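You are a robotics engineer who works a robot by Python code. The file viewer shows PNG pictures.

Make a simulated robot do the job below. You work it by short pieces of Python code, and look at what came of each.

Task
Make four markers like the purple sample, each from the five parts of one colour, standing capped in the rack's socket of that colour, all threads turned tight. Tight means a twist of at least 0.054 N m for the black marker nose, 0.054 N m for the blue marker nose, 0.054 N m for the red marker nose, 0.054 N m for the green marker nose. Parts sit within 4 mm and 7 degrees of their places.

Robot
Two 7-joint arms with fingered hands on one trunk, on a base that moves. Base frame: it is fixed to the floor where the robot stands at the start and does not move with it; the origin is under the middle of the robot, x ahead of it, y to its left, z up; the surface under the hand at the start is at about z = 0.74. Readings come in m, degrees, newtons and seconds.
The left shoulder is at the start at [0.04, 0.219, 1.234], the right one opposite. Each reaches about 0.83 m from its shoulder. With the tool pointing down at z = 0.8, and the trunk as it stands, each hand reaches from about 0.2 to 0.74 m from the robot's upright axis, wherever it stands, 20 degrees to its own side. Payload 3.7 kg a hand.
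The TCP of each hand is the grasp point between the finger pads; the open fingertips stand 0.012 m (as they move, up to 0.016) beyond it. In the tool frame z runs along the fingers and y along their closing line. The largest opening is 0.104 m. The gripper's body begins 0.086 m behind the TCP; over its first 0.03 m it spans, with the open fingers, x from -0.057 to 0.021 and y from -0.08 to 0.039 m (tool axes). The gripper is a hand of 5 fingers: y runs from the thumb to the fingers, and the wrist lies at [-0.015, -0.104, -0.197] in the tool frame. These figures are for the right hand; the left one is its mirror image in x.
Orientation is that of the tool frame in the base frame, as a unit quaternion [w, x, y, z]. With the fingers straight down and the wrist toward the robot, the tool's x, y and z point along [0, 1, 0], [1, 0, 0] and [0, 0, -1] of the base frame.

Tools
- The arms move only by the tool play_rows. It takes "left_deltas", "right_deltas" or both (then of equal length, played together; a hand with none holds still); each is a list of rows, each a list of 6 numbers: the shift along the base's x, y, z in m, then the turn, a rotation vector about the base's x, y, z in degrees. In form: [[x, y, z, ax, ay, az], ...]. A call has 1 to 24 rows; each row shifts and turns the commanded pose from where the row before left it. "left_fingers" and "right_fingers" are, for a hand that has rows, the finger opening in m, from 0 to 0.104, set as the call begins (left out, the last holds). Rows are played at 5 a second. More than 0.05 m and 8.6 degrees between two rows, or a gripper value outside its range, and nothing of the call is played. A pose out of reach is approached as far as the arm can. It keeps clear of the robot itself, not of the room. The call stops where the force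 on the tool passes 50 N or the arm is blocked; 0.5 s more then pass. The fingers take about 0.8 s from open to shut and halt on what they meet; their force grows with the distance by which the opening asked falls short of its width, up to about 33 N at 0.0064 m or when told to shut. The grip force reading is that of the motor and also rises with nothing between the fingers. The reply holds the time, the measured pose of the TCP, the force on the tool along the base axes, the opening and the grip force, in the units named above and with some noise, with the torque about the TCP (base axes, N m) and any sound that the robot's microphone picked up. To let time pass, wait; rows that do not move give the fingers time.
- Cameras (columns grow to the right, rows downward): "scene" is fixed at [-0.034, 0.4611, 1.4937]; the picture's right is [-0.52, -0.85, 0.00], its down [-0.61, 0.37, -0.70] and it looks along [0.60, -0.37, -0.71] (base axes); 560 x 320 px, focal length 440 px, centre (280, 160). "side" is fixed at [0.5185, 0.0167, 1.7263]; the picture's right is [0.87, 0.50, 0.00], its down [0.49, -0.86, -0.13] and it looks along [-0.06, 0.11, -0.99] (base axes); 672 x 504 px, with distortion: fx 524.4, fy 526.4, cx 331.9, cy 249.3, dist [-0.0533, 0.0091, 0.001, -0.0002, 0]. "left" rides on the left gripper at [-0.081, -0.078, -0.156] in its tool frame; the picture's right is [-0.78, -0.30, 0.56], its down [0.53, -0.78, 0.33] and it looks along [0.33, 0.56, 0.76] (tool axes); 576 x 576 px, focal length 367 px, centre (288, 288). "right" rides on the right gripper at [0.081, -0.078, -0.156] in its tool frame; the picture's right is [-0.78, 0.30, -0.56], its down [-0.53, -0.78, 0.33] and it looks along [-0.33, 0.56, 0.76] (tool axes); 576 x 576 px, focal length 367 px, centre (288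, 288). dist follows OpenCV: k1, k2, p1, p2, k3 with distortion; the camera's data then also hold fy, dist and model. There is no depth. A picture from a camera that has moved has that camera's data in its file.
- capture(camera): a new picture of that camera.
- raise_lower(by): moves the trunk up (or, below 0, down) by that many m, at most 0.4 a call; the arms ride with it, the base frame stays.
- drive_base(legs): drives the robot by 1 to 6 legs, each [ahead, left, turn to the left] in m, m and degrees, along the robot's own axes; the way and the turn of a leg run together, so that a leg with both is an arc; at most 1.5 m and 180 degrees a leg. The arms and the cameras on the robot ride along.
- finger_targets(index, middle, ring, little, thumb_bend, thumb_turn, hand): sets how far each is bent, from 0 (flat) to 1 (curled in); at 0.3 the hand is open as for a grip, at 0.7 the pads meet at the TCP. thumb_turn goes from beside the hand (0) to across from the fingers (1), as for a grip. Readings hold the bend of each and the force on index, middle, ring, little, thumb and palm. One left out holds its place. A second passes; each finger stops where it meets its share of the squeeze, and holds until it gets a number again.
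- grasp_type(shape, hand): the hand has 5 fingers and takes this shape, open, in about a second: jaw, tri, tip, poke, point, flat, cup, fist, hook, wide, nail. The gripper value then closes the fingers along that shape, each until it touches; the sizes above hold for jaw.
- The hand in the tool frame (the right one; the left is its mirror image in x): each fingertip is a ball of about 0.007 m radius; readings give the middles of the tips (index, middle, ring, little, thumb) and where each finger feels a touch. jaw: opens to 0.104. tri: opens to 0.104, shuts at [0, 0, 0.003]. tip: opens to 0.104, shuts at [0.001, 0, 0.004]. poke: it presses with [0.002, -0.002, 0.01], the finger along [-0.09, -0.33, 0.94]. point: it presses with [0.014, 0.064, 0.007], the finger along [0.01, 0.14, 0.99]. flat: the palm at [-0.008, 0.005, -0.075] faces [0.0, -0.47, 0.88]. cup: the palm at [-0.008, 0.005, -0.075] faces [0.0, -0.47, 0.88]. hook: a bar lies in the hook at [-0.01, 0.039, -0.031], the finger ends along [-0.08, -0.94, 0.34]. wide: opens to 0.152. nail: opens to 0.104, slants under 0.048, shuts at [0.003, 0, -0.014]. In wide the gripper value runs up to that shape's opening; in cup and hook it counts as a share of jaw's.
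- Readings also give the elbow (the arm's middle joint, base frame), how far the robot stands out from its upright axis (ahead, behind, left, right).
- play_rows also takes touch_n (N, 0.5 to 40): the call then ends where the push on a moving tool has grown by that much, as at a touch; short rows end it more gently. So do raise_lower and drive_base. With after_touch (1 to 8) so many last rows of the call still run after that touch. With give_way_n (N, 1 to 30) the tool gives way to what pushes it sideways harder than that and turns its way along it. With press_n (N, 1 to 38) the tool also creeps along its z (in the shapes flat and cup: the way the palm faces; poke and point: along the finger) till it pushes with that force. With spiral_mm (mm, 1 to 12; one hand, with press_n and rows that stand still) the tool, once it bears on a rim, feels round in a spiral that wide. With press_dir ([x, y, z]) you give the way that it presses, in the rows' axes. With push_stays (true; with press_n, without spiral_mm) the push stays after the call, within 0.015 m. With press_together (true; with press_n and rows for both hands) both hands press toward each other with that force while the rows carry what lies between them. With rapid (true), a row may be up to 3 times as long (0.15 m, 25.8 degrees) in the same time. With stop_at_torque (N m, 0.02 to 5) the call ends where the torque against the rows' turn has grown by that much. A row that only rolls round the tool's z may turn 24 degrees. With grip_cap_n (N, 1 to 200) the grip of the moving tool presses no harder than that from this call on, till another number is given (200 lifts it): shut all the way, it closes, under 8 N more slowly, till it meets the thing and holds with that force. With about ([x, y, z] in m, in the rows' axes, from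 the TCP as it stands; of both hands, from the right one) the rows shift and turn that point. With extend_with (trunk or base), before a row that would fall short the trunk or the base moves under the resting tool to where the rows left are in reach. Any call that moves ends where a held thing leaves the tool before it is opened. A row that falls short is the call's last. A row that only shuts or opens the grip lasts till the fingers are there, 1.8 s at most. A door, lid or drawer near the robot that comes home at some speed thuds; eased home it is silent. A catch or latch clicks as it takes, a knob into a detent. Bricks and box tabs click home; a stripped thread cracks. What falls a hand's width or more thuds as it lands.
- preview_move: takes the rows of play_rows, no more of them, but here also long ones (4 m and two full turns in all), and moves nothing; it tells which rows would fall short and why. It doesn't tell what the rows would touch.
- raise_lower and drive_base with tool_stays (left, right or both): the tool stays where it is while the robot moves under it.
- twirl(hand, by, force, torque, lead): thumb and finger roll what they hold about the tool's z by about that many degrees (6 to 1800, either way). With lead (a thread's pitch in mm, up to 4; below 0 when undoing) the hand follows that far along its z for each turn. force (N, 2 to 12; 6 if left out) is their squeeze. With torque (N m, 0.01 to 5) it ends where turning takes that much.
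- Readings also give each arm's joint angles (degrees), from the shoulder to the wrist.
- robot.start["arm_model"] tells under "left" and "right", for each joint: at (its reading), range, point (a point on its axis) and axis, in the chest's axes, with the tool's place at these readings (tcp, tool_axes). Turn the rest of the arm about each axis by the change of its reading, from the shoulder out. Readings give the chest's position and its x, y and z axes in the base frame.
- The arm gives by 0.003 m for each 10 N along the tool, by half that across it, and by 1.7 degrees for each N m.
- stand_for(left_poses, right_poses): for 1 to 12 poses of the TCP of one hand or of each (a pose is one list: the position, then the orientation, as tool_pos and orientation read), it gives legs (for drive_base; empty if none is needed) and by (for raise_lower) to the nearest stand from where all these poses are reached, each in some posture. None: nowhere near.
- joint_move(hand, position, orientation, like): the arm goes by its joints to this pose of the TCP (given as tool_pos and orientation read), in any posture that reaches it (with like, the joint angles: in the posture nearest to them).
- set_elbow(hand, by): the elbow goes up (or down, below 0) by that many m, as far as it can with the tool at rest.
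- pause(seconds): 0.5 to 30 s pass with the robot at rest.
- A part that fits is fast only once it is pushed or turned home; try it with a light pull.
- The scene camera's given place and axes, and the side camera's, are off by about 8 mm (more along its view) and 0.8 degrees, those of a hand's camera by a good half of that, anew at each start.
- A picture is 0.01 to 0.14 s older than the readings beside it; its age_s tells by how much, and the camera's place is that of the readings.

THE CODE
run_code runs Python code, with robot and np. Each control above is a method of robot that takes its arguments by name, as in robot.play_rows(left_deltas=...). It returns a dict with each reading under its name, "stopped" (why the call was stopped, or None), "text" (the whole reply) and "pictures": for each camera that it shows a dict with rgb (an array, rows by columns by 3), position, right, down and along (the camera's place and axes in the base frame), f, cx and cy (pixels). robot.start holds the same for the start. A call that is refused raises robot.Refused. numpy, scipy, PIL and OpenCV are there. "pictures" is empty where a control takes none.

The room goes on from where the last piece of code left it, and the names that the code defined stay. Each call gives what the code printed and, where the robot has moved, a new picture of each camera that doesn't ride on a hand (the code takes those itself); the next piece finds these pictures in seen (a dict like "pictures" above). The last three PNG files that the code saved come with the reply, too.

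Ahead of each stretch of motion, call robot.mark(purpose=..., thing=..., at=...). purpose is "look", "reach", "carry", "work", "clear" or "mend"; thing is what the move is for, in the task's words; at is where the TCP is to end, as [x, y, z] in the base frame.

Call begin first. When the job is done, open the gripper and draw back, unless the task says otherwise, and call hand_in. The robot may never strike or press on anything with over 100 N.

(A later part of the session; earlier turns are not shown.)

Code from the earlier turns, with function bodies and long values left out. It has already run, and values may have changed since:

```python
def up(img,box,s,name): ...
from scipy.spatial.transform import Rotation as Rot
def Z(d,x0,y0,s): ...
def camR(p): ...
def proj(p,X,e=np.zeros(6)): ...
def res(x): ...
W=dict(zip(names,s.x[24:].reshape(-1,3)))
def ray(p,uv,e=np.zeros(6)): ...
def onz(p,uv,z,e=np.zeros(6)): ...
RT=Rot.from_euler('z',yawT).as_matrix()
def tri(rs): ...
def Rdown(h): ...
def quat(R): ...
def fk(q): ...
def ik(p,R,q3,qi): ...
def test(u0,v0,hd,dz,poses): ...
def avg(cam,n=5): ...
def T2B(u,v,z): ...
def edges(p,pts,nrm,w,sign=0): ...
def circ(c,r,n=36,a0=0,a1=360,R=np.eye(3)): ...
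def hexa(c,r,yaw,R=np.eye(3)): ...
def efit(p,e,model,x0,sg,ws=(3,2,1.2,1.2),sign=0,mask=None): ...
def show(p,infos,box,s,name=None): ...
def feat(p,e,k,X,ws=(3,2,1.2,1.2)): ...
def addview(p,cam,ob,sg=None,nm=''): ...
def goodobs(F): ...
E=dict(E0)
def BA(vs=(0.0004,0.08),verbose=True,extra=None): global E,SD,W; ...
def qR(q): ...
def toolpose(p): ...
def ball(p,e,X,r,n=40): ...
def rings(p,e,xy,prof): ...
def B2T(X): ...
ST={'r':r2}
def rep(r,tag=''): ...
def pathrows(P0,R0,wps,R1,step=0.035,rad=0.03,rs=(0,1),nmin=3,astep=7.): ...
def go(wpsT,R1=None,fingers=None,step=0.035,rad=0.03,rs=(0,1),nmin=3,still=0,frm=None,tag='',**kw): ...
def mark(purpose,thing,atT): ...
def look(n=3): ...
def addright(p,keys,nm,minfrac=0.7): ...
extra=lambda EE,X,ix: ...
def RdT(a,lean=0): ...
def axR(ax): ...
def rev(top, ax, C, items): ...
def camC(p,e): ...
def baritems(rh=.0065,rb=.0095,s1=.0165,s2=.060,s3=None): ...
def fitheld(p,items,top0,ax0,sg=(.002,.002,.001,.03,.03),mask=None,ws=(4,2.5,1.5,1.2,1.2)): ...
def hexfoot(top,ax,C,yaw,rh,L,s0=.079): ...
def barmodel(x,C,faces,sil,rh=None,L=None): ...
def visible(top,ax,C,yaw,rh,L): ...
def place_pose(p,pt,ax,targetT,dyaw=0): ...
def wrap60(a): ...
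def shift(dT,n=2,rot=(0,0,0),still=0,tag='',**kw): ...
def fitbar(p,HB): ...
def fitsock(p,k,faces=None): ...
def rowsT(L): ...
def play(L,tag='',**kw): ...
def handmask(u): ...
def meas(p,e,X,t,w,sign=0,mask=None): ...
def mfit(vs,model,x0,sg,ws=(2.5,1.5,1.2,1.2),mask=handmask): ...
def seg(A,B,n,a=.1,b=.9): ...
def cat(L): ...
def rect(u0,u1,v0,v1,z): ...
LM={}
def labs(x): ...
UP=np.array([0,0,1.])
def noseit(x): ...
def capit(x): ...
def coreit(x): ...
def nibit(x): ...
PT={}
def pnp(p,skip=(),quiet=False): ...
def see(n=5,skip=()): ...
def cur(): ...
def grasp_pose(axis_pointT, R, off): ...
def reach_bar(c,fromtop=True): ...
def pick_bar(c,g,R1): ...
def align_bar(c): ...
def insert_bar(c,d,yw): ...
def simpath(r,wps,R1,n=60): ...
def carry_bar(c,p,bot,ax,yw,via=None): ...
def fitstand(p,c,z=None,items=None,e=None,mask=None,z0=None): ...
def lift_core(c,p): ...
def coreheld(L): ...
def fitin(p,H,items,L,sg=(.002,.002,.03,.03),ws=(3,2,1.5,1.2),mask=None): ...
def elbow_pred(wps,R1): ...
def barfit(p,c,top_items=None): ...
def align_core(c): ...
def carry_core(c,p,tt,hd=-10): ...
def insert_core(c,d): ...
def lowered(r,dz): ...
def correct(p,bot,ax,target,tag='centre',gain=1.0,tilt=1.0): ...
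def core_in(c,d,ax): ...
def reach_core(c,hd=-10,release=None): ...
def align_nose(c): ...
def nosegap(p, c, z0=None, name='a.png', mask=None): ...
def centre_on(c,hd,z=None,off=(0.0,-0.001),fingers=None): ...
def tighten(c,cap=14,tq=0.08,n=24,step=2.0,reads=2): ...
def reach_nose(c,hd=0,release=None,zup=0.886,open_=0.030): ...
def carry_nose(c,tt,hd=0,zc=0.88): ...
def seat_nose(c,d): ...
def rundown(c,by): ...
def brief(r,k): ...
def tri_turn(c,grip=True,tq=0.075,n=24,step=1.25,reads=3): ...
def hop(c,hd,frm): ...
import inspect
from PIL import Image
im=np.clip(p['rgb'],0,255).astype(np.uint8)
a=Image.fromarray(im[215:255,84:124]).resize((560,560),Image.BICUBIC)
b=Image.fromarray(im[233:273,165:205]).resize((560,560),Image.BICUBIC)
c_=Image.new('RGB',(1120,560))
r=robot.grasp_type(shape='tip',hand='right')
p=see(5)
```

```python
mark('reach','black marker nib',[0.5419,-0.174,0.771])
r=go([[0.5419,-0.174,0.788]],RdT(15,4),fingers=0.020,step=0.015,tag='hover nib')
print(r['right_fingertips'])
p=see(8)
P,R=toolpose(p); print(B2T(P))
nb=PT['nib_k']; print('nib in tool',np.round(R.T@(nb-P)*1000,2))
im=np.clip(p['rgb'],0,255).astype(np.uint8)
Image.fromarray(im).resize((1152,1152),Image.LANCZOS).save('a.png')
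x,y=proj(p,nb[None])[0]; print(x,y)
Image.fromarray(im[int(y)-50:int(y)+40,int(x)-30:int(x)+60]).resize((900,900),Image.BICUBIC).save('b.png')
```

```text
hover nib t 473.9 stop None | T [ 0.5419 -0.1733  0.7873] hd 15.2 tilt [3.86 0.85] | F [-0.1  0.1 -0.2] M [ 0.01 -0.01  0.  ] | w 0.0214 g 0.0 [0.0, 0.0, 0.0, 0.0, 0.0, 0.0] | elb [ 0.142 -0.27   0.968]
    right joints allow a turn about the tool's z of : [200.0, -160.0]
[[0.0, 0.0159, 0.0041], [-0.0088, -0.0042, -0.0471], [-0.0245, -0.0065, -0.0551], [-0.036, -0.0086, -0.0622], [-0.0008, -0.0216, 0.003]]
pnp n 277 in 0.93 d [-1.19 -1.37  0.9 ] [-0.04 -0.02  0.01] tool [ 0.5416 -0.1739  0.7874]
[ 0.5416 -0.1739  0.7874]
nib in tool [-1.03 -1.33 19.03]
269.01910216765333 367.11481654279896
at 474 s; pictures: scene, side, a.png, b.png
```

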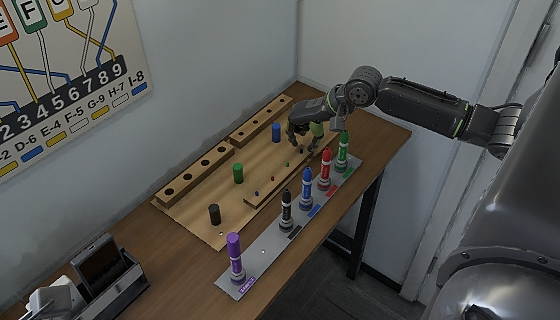

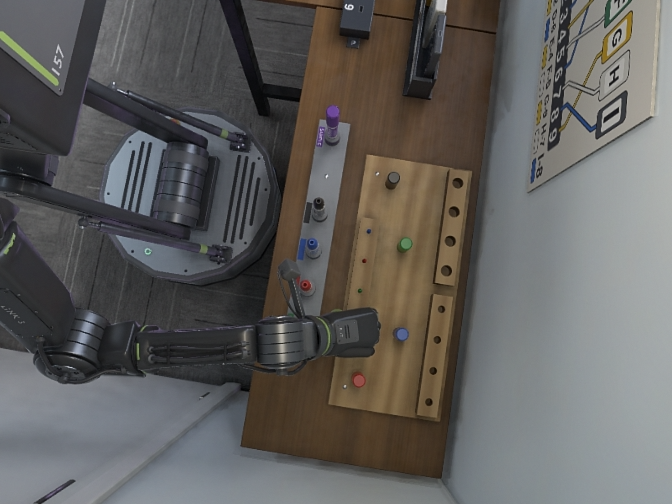

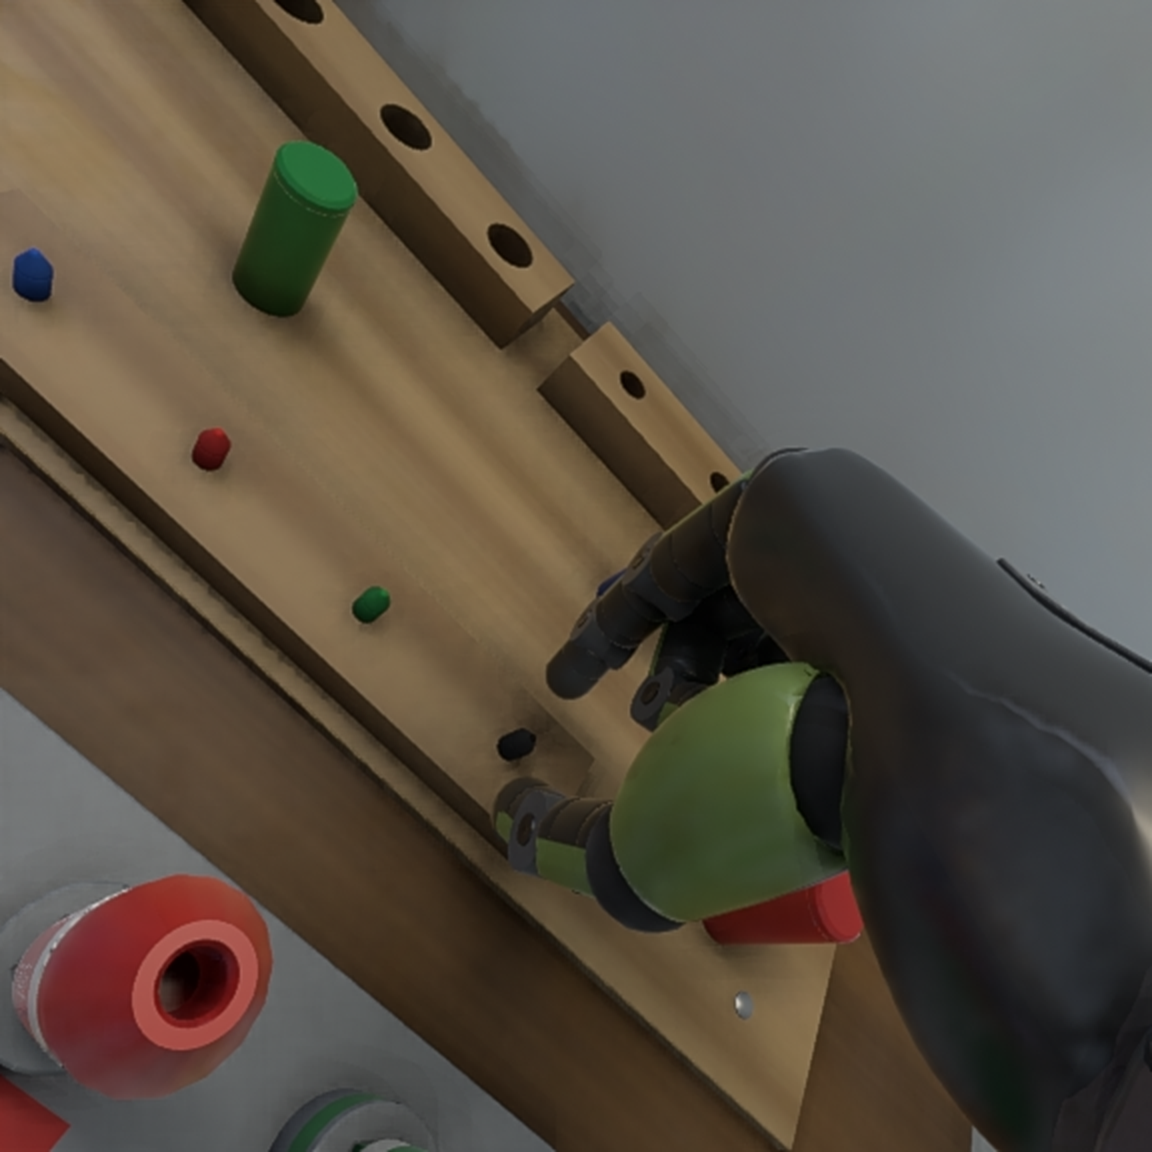

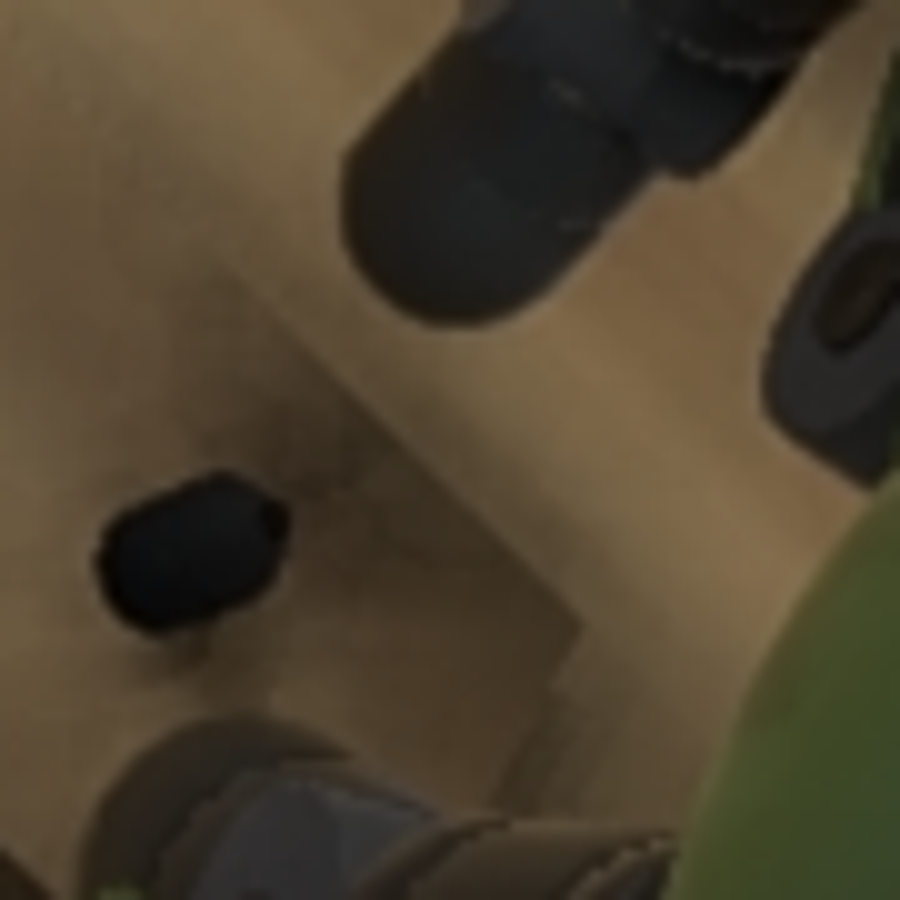

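```python
from scipy.optimize import least_squares
from scipy.spatial import ConvexHull
import cv2
pn1=p
def hullpts(p,base,ax,prof,n=48):
    ax=ax/np.linalg.norm(ax); e1=np.cross(ax,[1,0,0.]); e1/=np.linalg.norm(e1); e2=np.cross(ax,e1)
    a=np.linspace(0,2*np.pi,n,endpoint=False); X=[]
    for rr,s in prof: X.append(base+ax*s+rr*(np.cos(a)[:,None]*e1+np.sin(a)[:,None]*e2))
    uv=proj(p,np.vstack(X)); h=ConvexHull(uv); return uv[h.vertices]
def drawpoly(p,polys,box,s,name=None):
    x0,y0,x1,y1=box; im=np.clip(p['rgb'],0,255)[y0:y1,x0:x1]
    im=(255*(im/255.)**0.7).astype(np.uint8)
    im=np.array(Image.fromarray(im).resize(((x1-x0)*s,(y1-y0)*s),Image.BICUBIC))
    for q in polys:
        cv2.polylines(im,[np.int32(((q-[x0,y0]+0.5)*s-0.5)*16)],True,(255,255,0),1,cv2.LINE_AA,4)
    if name: Image.fromarray(im).save(name)
    return im
ims=[]
for c in 'brgk':
    nb=PT['nib_'+c].copy(); nb[2]=0.759
    q=hullpts(p,nb,np.array([0,0,1.]),[(0.0035,0),(0.0035,0.0072),(0.001,0.0115)])
    x,y=q.mean(0); x0=max(0,int(x)-18); y0=int(y)-18
    ims.append(drawpoly(p,[q],(x0,y0,x0+36,y0+36),14))
Image.fromarray(np.vstack([np.hstack(ims[:2]),np.hstack(ims[2:])])).save('a.png')
def circ(p,C,rr,n=48):
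    a=np.linspace(0,2*np.pi,n,endpoint=False); return proj(p,C+rr*np.c_[np.cos(a),np.sin(a),0*a])
C=W['sock_r'].copy(); C[2]=0.8628
drawpoly(p,[circ(p,C,0.0027),circ(p,C,0.0043)],(40,440,150,550),9,'b.png')
```

```text
at 474 s; pictures: a.png, b.png
```

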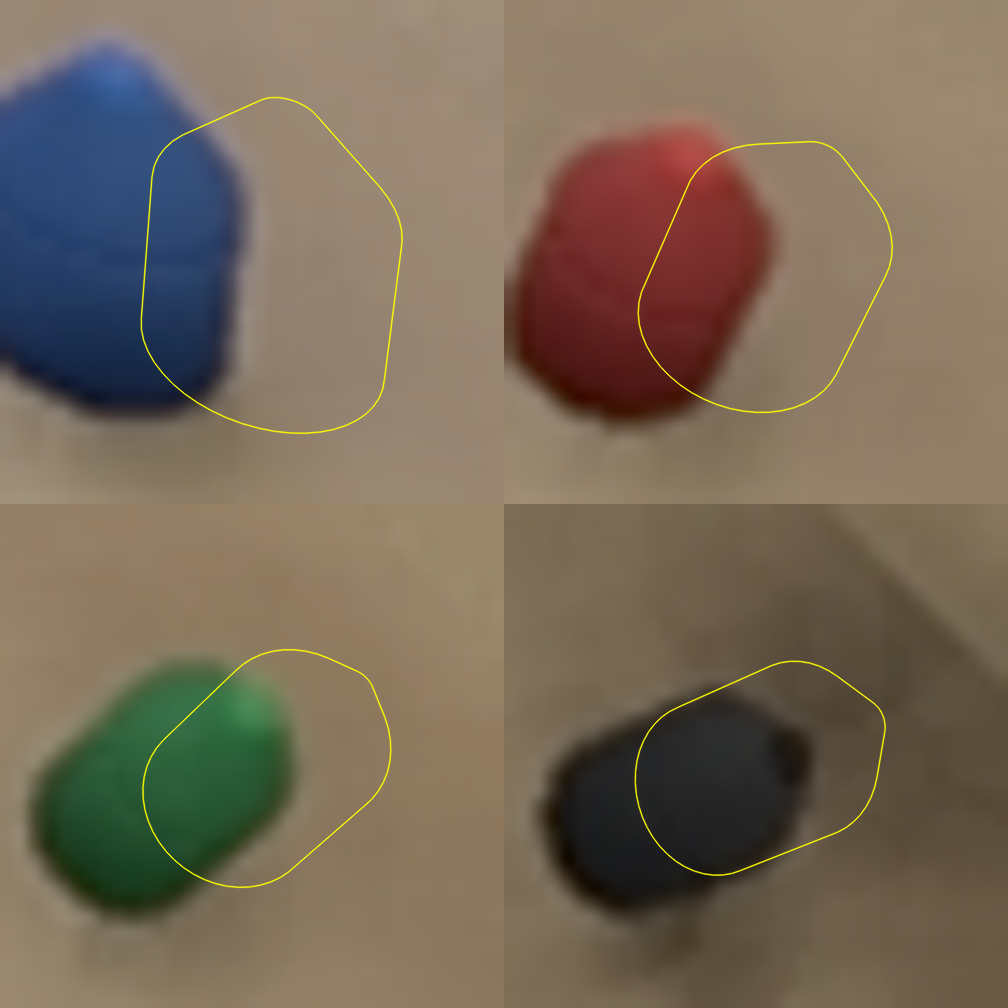

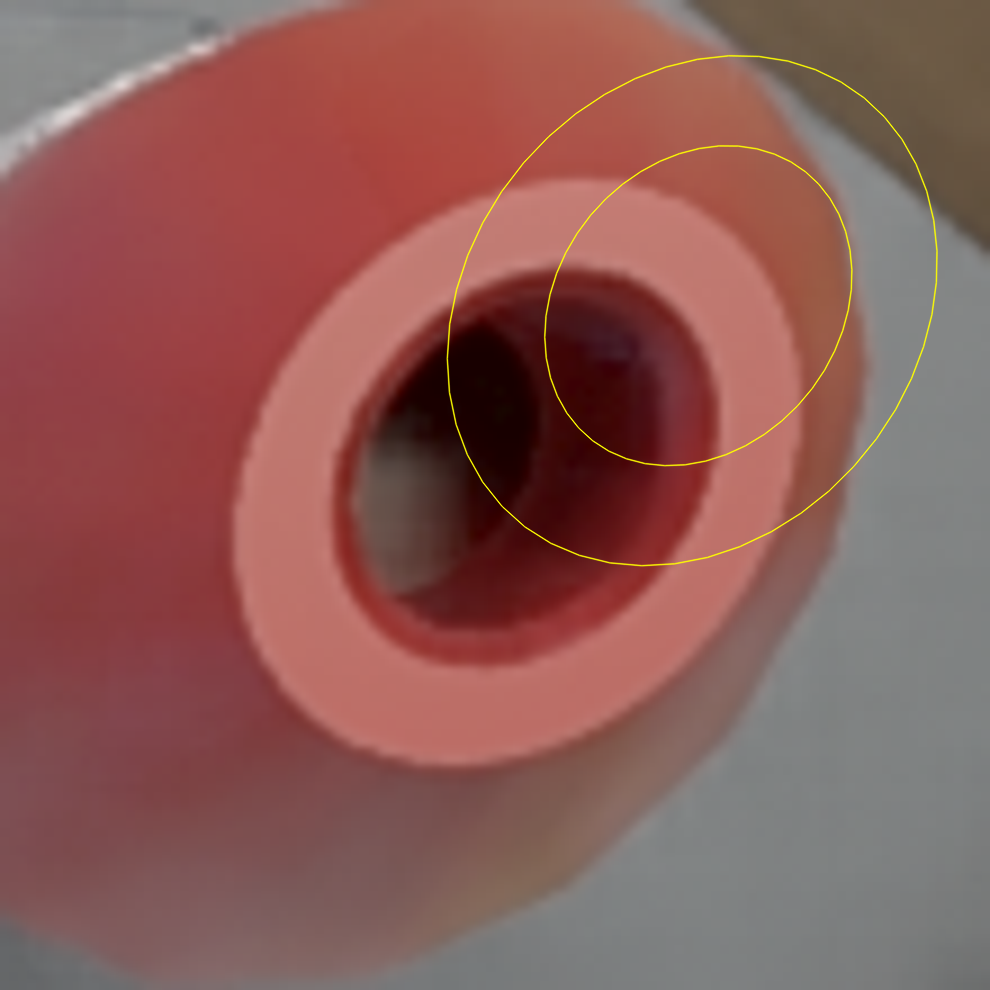

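```python
ER=E['right']
def pj(p,X): return proj(p,np.atleast_2d(X),ER)
def hullpts(p,base,ax,prof,n=48):
    ax=ax/np.linalg.norm(ax); e1=np.cross(ax,[1,0,0.]); e1/=np.linalg.norm(e1); e2=np.cross(ax,e1)
    a=np.linspace(0,2*np.pi,n,endpoint=False); X=[]
    for rr,s in prof: X.append(base+ax*s+rr*(np.cos(a)[:,None]*e1+np.sin(a)[:,None]*e2))
    uv=pj(p,np.vstack(X)); h=ConvexHull(uv); return uv[h.vertices]
def circ(p,C,rr,n=48):
    a=np.linspace(0,2*np.pi,n,endpoint=False); return pj(p,C+rr*np.c_[np.cos(a),np.sin(a),0*a])
ims=[]
for c in 'brgk':
    nb=PT['nib_'+c].copy(); nb[2]=0.759
    q=hullpts(p,nb,np.array([0,0,1.]),[(0.0035,0),(0.0035,0.0072),(0.001,0.0115)])
    x,y=q.mean(0); x0=max(0,int(x)-18); y0=int(y)-18
    ims.append(drawpoly(p,[q],(x0,y0,x0+36,y0+36),14))
Image.fromarray(np.vstack([np.hstack(ims[:2]),np.hstack(ims[2:])])).save('a.png')
C=W['sock_r'].copy(); C[2]=0.8628
drawpoly(p,[circ(p,C,0.0027),circ(p,C,0.0033),circ(p,C,0.005)],(40,440,150,550),9,'b.png')
```

```text
at 474 s; pictures: a.png, b.png
```

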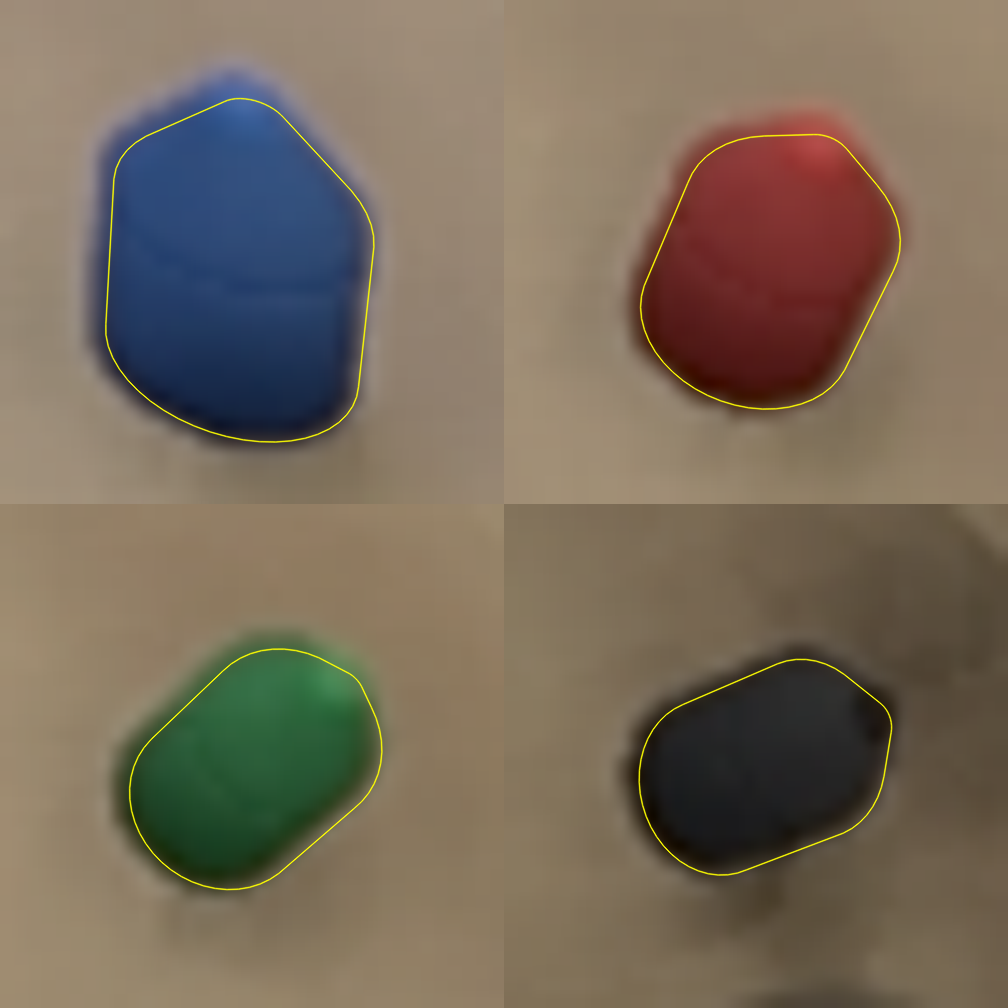

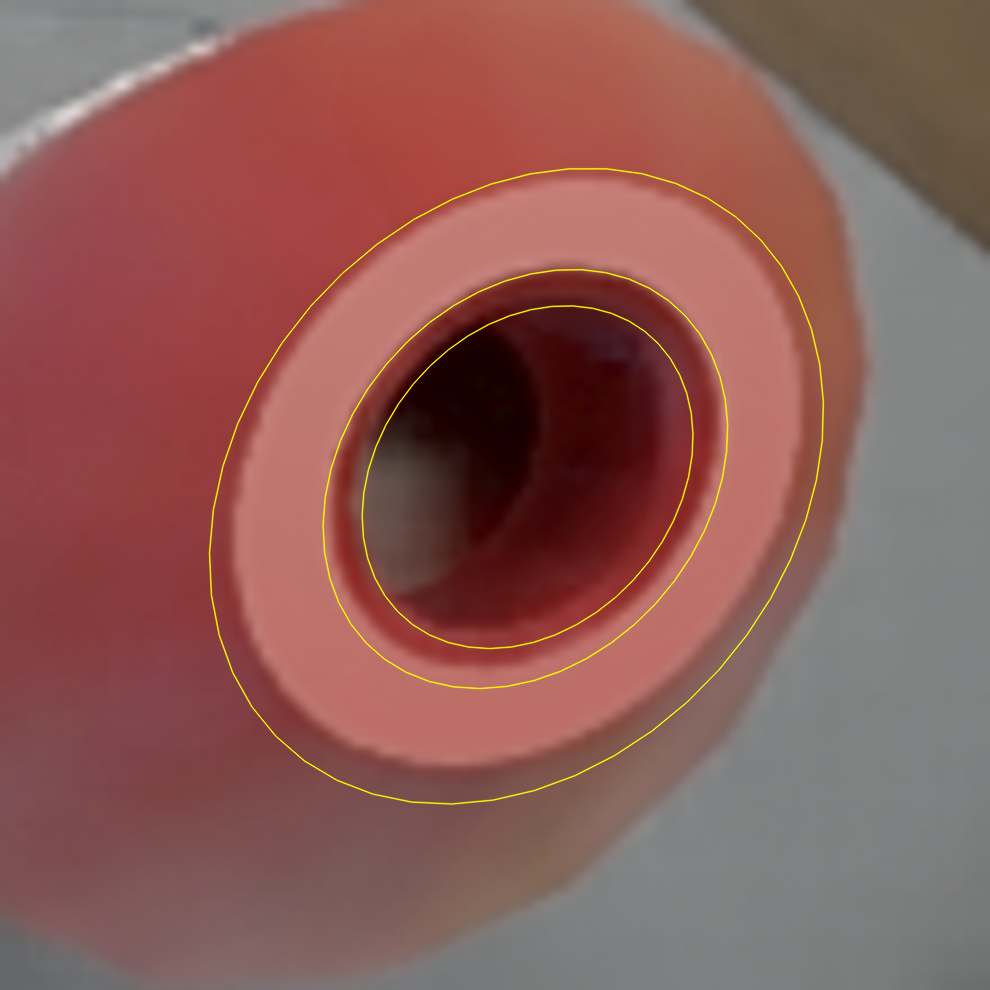

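```python
def down_nib(p,c,off=(-0.0003,-0.0012,0.0036),zc=0.7648,op=0.0135):
    P,R=toolpose(p); nb=PT['nib_'+c].copy(); nb[2]=zc
    tgt=nb-R@np.array(off); d=RT.T@(tgt-P); print('shift',np.round(d*1000,2))
    dz=d[2]; z1=dz+0.006
    rows=[[d[0],d[1],z1*0.4,0,0,0],[0,0,z1*0.6,0,0,0]]+[[0,0,-0.002,0,0,0]]*2+[[0,0,-0.001,0,0,0]]*2
    return play(rows,'down',right_fingers=op,touch_n=2.5)
r=down_nib(p,'k')
print(r['right_fingertips'],r['right_touch'] if 'right_touch' in r else None)
p=see(6,skip=('nib_k',))
P,R=toolpose(p); nb=PT['nib_k'].copy(); nb[2]=0.7655; print(B2T(P),'nib in tool',np.round(R.T@(nb-P)*1000,2))
drawpoly(p,[],(240,320,330,410),10,'a.png');
```

```text
shift [  1.13  -0.53 -18.9 ]
down t 475.4 stop stopped in row 4 (right hand): the force on the tool changed by as much as was asked; the commanded pose now lies on the row's line, as far along as the tool got | T [ 0.5434 -0.176   0.774 ] hd 15.2 tilt [3.86 0.85] | F [ 0.2 -0.1  0.3] M [0.01 0.01 0.  ] | w 0.0137 g 0.0 [0.0, 0.0, 0.0, 0.0, 0.5, 0.0] | elb [ 0.147 -0.27   0.964]
    right_touch : [None, None, None, None, [0.0035, -0.0174, 0.0111]]
    right joints allow a turn about the tool's z of : [190.0, -120.0]
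    stopped in row 4 (right hand) : the force on the tool changed by as much as was asked; the commanded pose now lies on the row's line, as far along as the tool got
[[0.0009, 0.0147, 0.0034], [-0.0084, -0.0035, -0.0476], [-0.0245, -0.0065, -0.0551], [-0.036, -0.0086, -0.0622], [-0.0001, -0.0145, 0.0025]] [None, None, None, None, [0.0035, -0.0174, 0.0111]]
Traceback (most recent call last):
  File "code27", line 25, in see
    p=pnp(look(n),skip);ST['p']=p;ST['pclock']=ST['r']['clock'];return p
  File "code27", line 15, in pnp
    e0=E['right'];C=camC(p,e0);X,t=cat([m(C) for k,m in LM.items() if k not in skip]);sg=np.array([.0006]*3+[np.radians(.1)]*3);y=np.zeros(6)
                                        ~^^^
  File "code27", line 8, in <lambda>
    LM['cap_'+c]=lambda C,c=c:rev(PT['cap_'+c],UP,C,capit(CAP))
                              ~~~^^^^^^^^^^^^^^^^^^^^^^^^^^^^^^
  File "code17", line 10, in rev
    _,r,s,a0,a1,n=it; X,t=circ(top-ax*s,r,n,az+a0,az+a1,R)
                          ~~~~^^^^^^^^^^^^^^^^^^^^^^^^^^^^
TypeError: circ() takes from 3 to 4 positional arguments but 6 were given
at 475 s; pictures: scene, side
```

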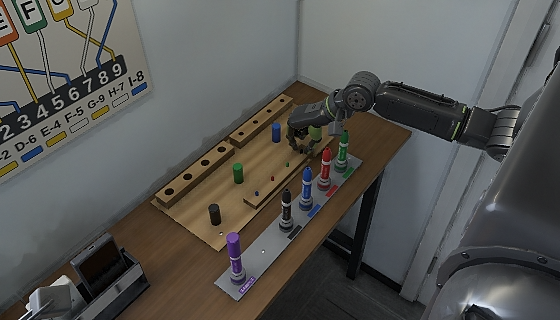

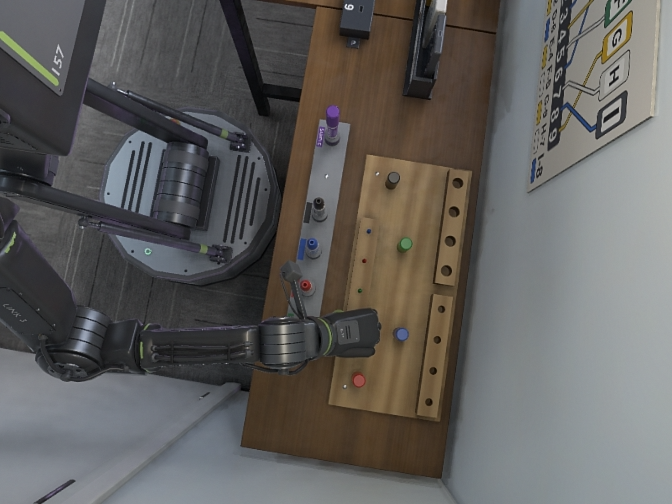

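```python
def circ(c,r,n=36,a0=0,a1=360,R=np.eye(3)):
    a=np.radians(np.linspace(a0,a1,n,endpoint=False)); d=np.stack([np.cos(a),np.sin(a),0*a],1)@R.T; t=np.stack([-np.sin(a),np.cos(a),0*a],1)@R.T
    return c+r*d,t
p=see(8,skip=('nib_k',)); pn2=p
P,R=toolpose(p); nb=PT['nib_k'].copy(); nb[2]=0.7655; print(B2T(P),'nib in tool',np.round(R.T@(nb-P)*1000,2))
nb[2]=0.759
q=hullpts(p,nb,UP,[(0.0035,0),(0.0035,0.0072),(0.001,0.0115)])
r=ST['r']; tips=np.array(r['right_fingertips']); polys=[q]
for i in (0,4):
    c0=P+R@tips[i]; C=camC(p,ER); d=(c0-C)/np.linalg.norm(c0-C)
    polys.append(pj(p,circ(c0,0.007,48,R=axR(d))[0]))
polys.append(pj(p,circ(P+R@np.array(r['right_touch'][4]),0.0005,12)[0]))
drawpoly(p,polys,(240,320,330,410),11,'a.png');
```

```text
pnp n 256 in 0.90 d [-1.75 -0.41 -0.47] [-0.07  0.03 -0.02] tool [ 0.5438 -0.1747  0.7733]
[ 0.5438 -0.1747  0.7733] nib in tool [ 0.24 -2.42  7.68]
at 475 s; pictures: a.png
```

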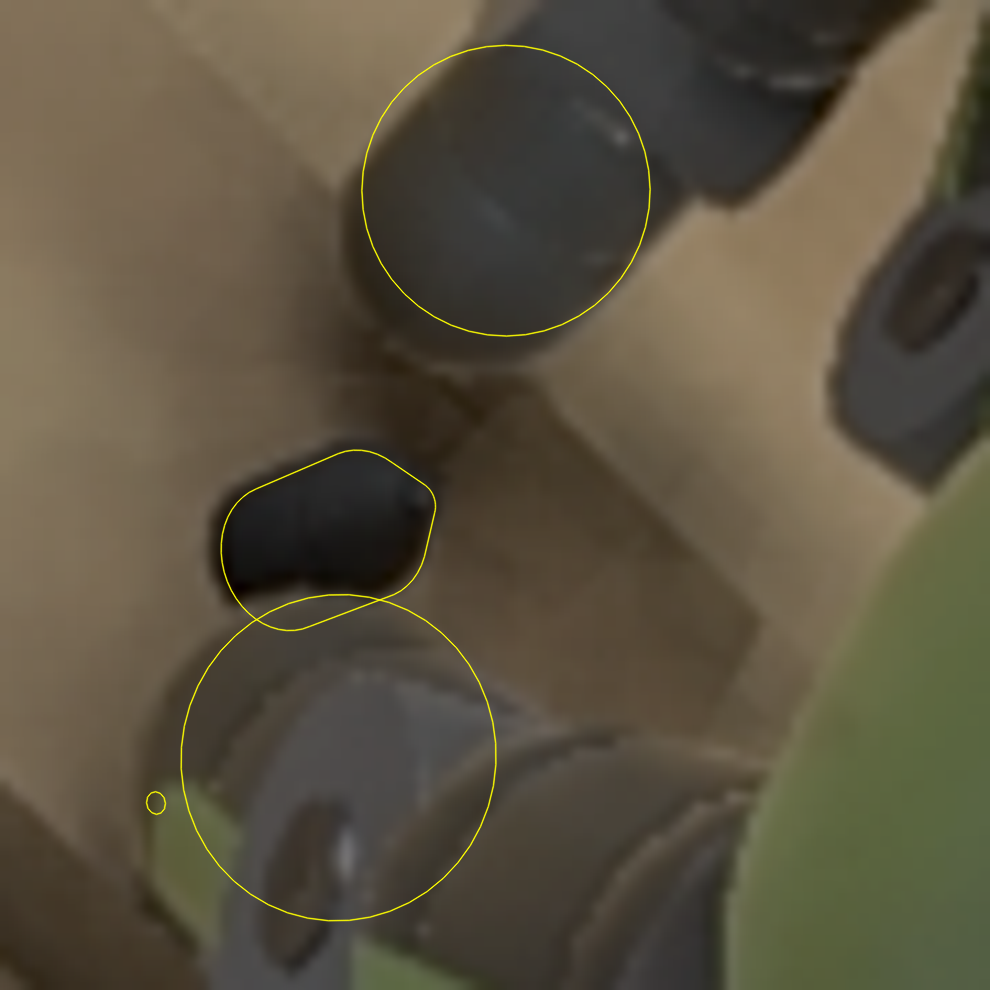

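```python
rv=np.degrees(RT.T@Rot.from_matrix(RdT(15,2.3)@RdT(15,4).T).as_rotvec())
r=play([[0,0,-0.0006,*rv],[0]*6,[0]*6],'press',press_n=3,press_dir=[0,0,-1])
print(r['right_fingertips'][0],r['right_fingertips'][4])
r=play([[0]*6]*2,'pinch',right_fingers=0.0,grip_cap_n=5,press_n=3,press_dir=[0,0,-1])
print(r['right_fingertips'][0],r['right_fingertips'][4])
del LM['nib_k']
p=see(8); pn3=p
P,R=toolpose(p); nb=PT['nib_k'].copy(); nb[2]=0.759
q=hullpts(p,nb,UP,[(0.0035,0),(0.0035,0.0072),(0.001,0.0115)])
polys=[q]
for t_ in r['right_touch']:
    if t_: polys.append(pj(p,circ(P+R@np.array(t_),0.0005,12)[0])); print(B2T(P+R@np.array(t_)))
drawpoly(p,polys,(240,320,330,410),11,'a.png');
```

```text
press t 476.4 stop None | T [ 0.543  -0.1759  0.7738] hd 15.1 tilt [2.37 0.28] | F [-1.2  0.3  4.6] M [-0.01  0.1   0.  ] | w 0.0109 g 0.0 [0.1, 0.0, 0.0, 0.0, 4.6, 0.1] | elb [ 0.146 -0.269  0.966]
    left_mean force : [0.01, -0.17, 0.1]
    right_mean force : [-0.06, 0.36, 3.86]
    right_touch : [None, None, None, None, [0.0038, -0.0168, 0.0124]]
    right joints allow a turn about the tool's z of : [180.0, -110.0]
[0.0009, 0.0147, 0.0034] [0.0001, -0.0135, 0.0027]
pinch t 477.5 stop None | T [ 0.5424 -0.1754  0.7743] hd 15.1 tilt [2.37 0.28] | F [-0.5  0.4  2.3] M [ 0.03 -0.    0.02] | w 0.001 g 4.9 [5.2, 0.0, 0.0, 0.0, 5.5, 0.0] | elb [ 0.147 -0.269  0.967]
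    left_mean force : [0.08, 0.01, 0.24]
    right_mean force : [-0.79, 0.02, 2.88]
    right_touch : [[0.001, 0.0025, 0.005], None, None, None, [0.0013, -0.0044, 0.0052]]
    right joints allow a turn about the tool's z of : [180.0, -110.0]
[0.0027, 0.0082, 0.0047] [0.0003, -0.0096, 0.0033]
pnp n 256 in 0.91 d [-1.1   0.07  0.32] [0.03 0.07 0.05] tool [ 0.5429 -0.1749  0.7732]
[ 0.5453 -0.1733  0.7683]
[ 0.5385 -0.1748  0.7678]
at 477 s; pictures: scene, side, a.png
```

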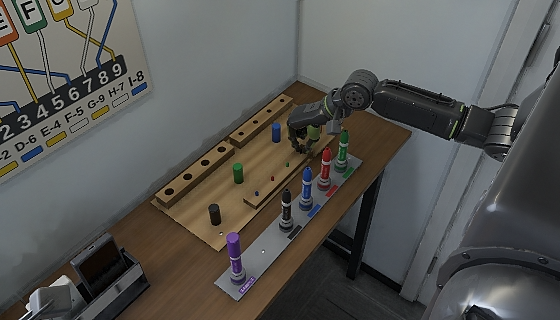

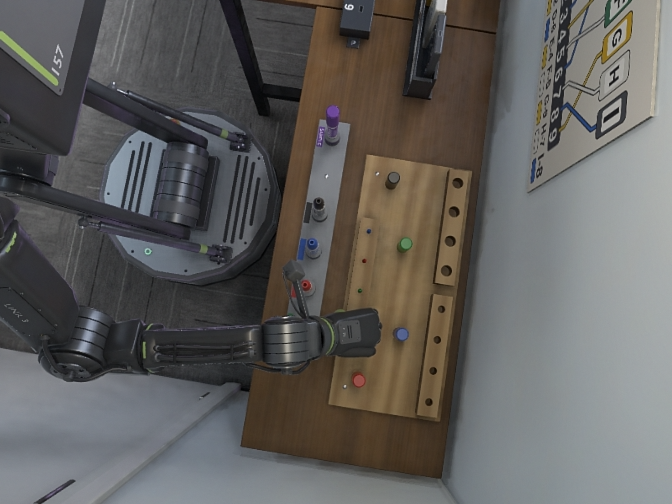

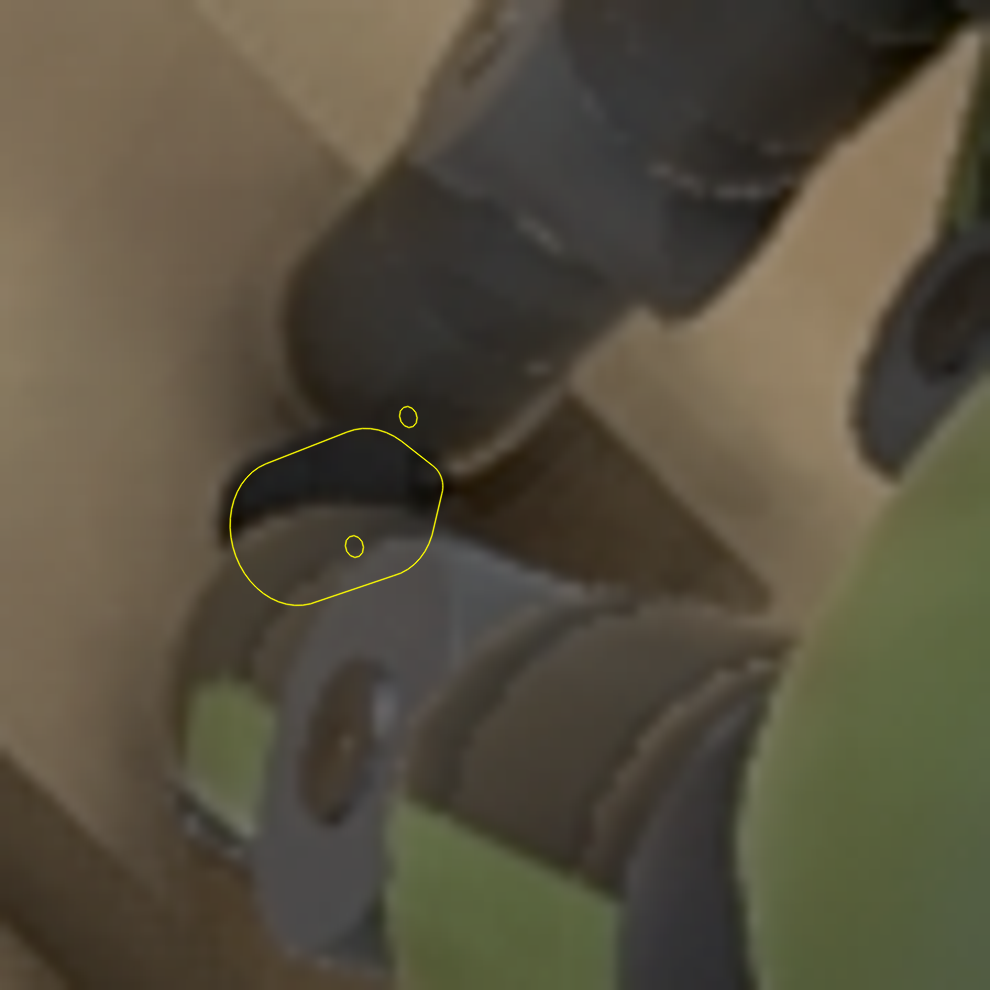

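```python
mark('carry','black marker nib',[0.4465,0.010,0.878])
r=play([[0,0,0.004,0,0,0],[0,0,0.008,0,0,0],[0,0,0.008,0,0,0],[0,0,0.010,0,0,0]],'lift')
print(r['right_fingertips'][0],r['right_fingertips'][4])
p=see(8); pn4=p
drawpoly(p,[],(225,320,325,420),10,'a.png');
```

```text
lift t 478.7 stop None | T [ 0.5437 -0.1742  0.8018] hd 15.1 tilt [2.29 0.36] | F [ 0.1  0.9 -0.4] M [ 0.   -0.02  0.  ] | w 0.0009 g 4.9 [4.7, 0.0, 0.0, 0.0, 4.8, 0.0] | elb [ 0.151 -0.277  0.971]
    right_touch : [[0.0006, 0.0026, 0.0058], None, None, None, [0.0, -0.0053, 0.0063]]
    right joints allow a turn about the tool's z of : [200.0, -160.0]
[0.0006, 0.0071, 0.0044] [0.0003, -0.0096, 0.0033]
pnp n 289 in 0.97 d [ 0.55 -0.15  0.69] [-0.01 -0.03  0.08] tool [ 0.5435 -0.1748  0.8019]
at 479 s; pictures: scene, side, a.png
```

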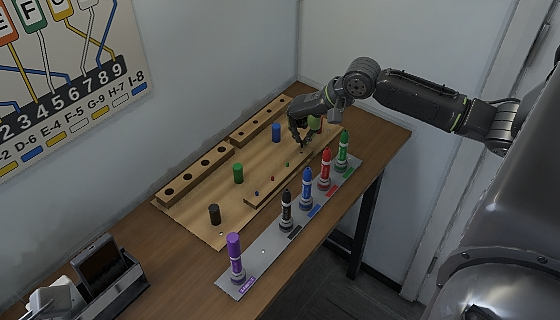

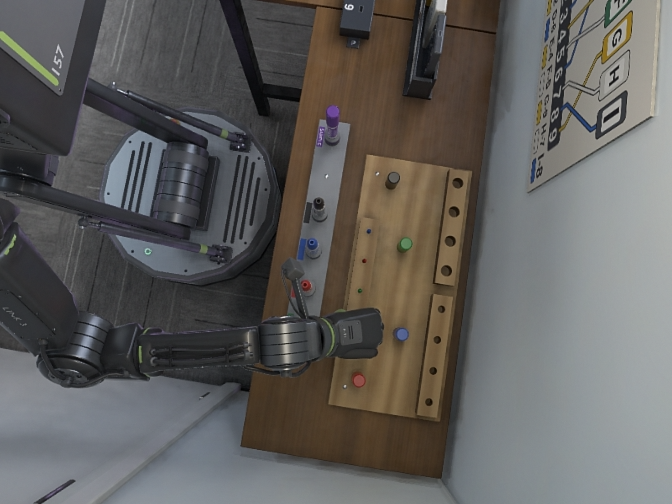

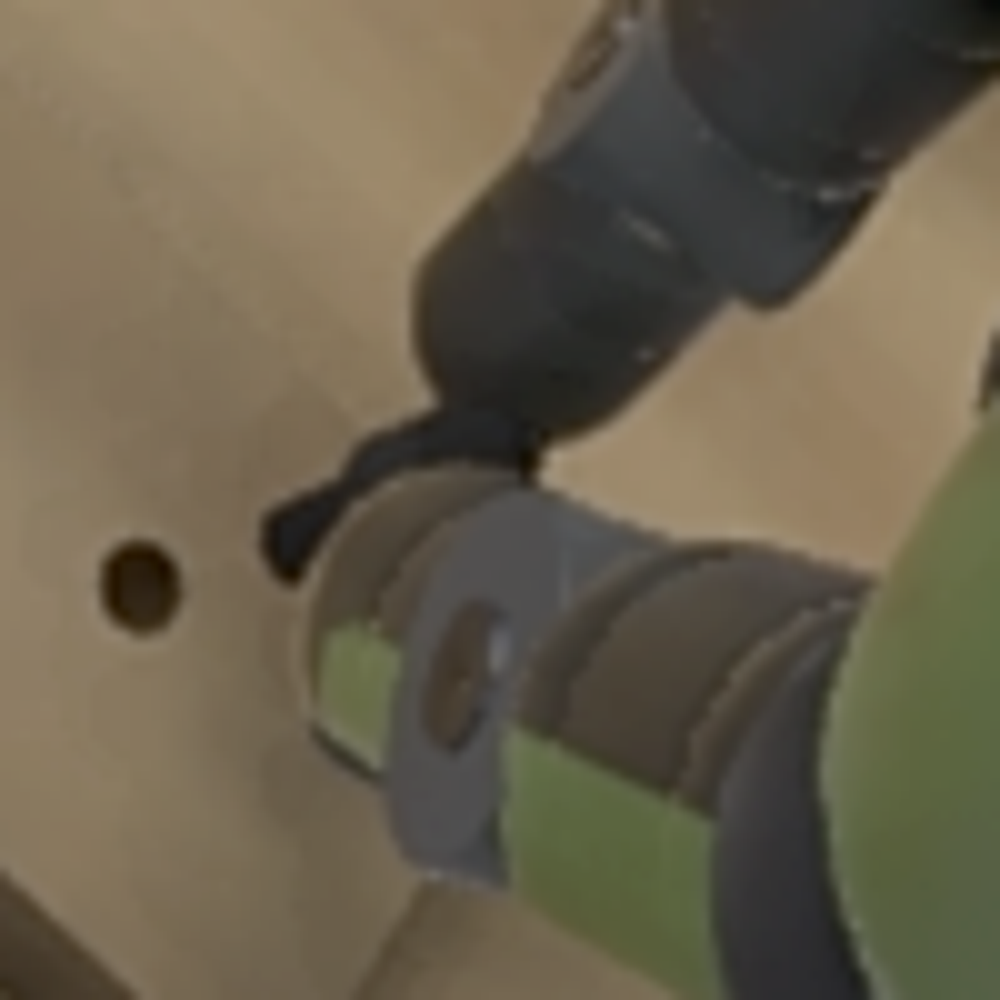

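```python
p=pn4; P,R=toolpose(p); C=camC(p,ER)
def nibpolys(p,top,ax,Ls=0.012,rs=0.0023,hh=0.0073):
    return [hullpts(p,top,ax,[(0.0035,0),(0.0035,-hh),(0.001,0.0043)]),hullpts(p,top,ax,[(rs,-hh),(rs,-hh-Ls)])]
top=P+R@np.array([0.0003,-0.00135,0.006])
a=drawpoly(p,[],(240,345,290,390),12)
b=drawpoly(p,nibpolys(p,top,UP),(240,345,290,390),12)
hc=PT['nib_k'].copy(); hc[2]=0.760
c_=drawpoly(p,[pj(p,circ(hc,0.0027)[0])],(225,360,275,405),12)
Image.fromarray(np.vstack([np.hstack([a,b]),np.hstack([c_,c_*0])])).save('a.png')
print(R.T@UP, np.degrees(np.arccos(UP@(C-top)/np.linalg.norm(C-top))), np.linalg.norm(C-top))
```

```text
[-0.0056  0.0435 -0.999 ] 35.84146123487941 0.19341623554469337
at 479 s; pictures: a.png
```

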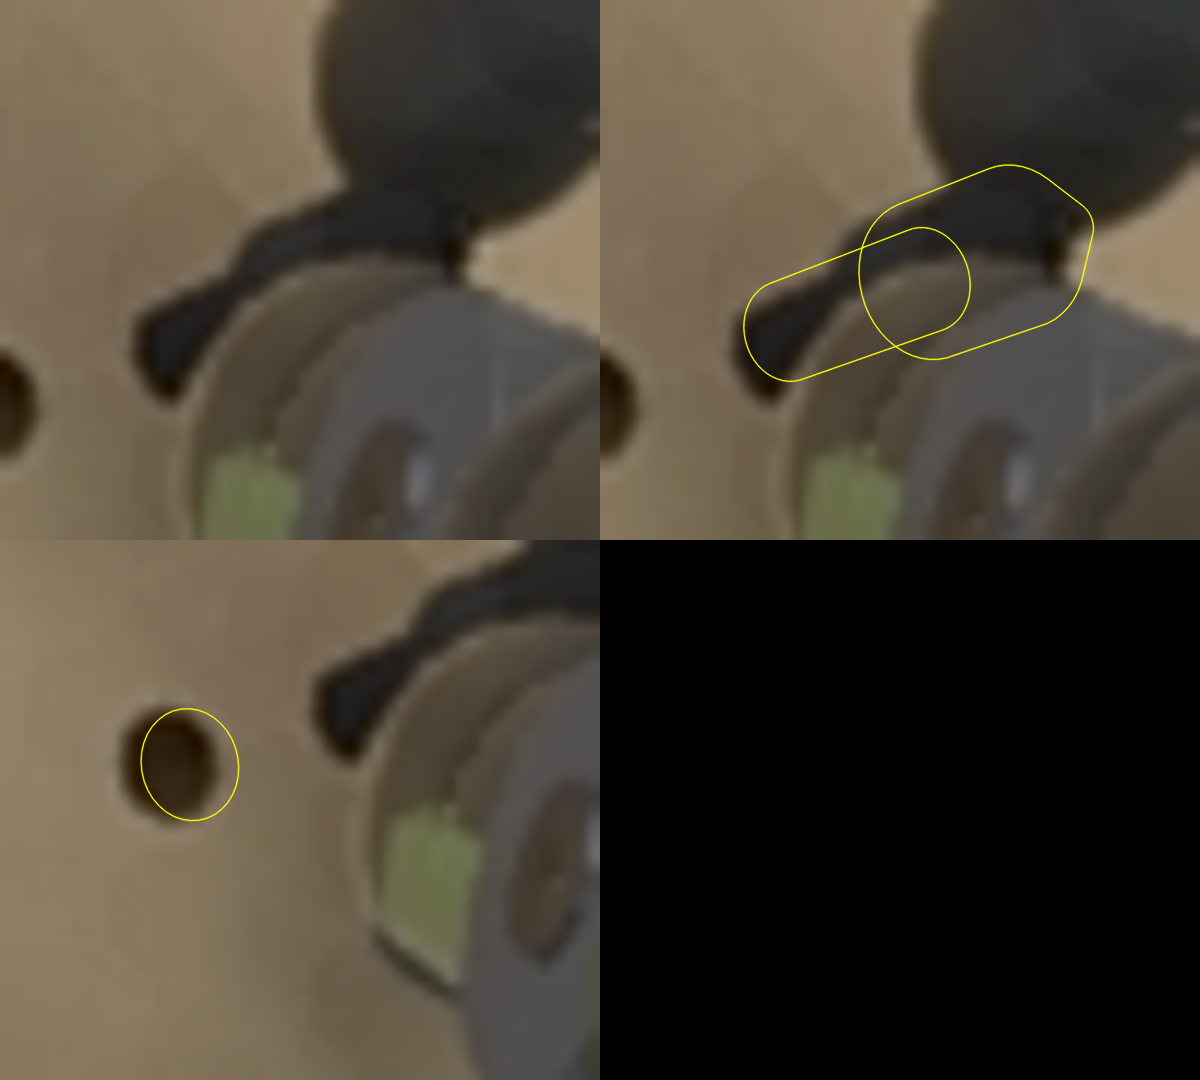

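```python
HH=0.0073
def nibitems(Ls,rs,rh=0.0036):
    return [('s',rh,0.0035,rh,HH,(-1,),5),('c',rh,HH,-90,-45,5),('s',rs,HH+0.0045,rs,HH+Ls-0.0005,(-1,),8),('c',rs,HH+Ls,-90,65,14)]
def fitnib(p,top0,ax0,Ls=None,sg=(0.0004,0.0004,0.0012,0.04,0.04),rs=0.00245,name='a.png',verbose=True,box=None):
    t,R=toolpose(p); C=camC(p,ER); a0=R@ax0
    def m(y): return rev(t+R@y[:3],np.array([y[3],y[4],1.]),C,nibitems(y[5],y[6]))
    x0=[*top0,*(a0[:2]/a0[2]),Ls or 0.0115,rs]; s=[*sg,1e-6 if Ls else 0.003,1e-6 if Ls else 0.0002]
    y,inf=efit(p,ER,m,x0,s,ws=(2.5,1.5,1.2,1.0))
    ax=np.array([y[3],y[4],1.]); ax/=np.linalg.norm(ax); top=t+R@y[:3]; bot=top-ax*(HH+y[5])
    if verbose: print('nib top',(y[:3]*1e3).round(2),'tilt',np.degrees(B2T(ax)[:2]).round(2),'Ls %.2f rs %.2f'%(y[5]*1e3,y[6]*1e3),'bot tool',(R.T@(bot-t)*1e3).round(2),'botT',B2T(bot),'fit',round(inf['frac'],2),round(inf['rms'],2))
    return dict(top=y[:3],ax=R.T@ax,Ls=y[5],rs=y[6],bot=bot,axw=ax,topw=top,inf=inf)
def shownib(p,N,extra=(),box=(235,345,295,395),s=16,name='a.png'):
    im=drawpoly(p,nibpolys(p,N['topw'],N['axw'],N['Ls'],N['rs'])+list(extra),box,s)
    for q in N['inf']['pts']: cv2.circle(im,tuple(np.int32((q-box[:2]+0.5)*s)),2,(255,0,0),-1)
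    Image.fromarray(im).save(name)
N=fitnib(pn4,np.array([0.0003,-0.00135,0.0072]),toolpose(pn4)[1].T@UP); shownib(pn4,N)
print('hole',B2T(PT['nib_k']))
```

```text
nib top [ 0.14 -1.88  7.72] tilt [1.23 1.7 ] Ls 10.95 rs 2.28 bot tool [-0.18 -3.19 25.91] botT [ 0.5416 -0.1757  0.7758] fit 1.0 0.09
hole [ 0.5419 -0.175   0.7683]
at 479 s; pictures: a.png
```

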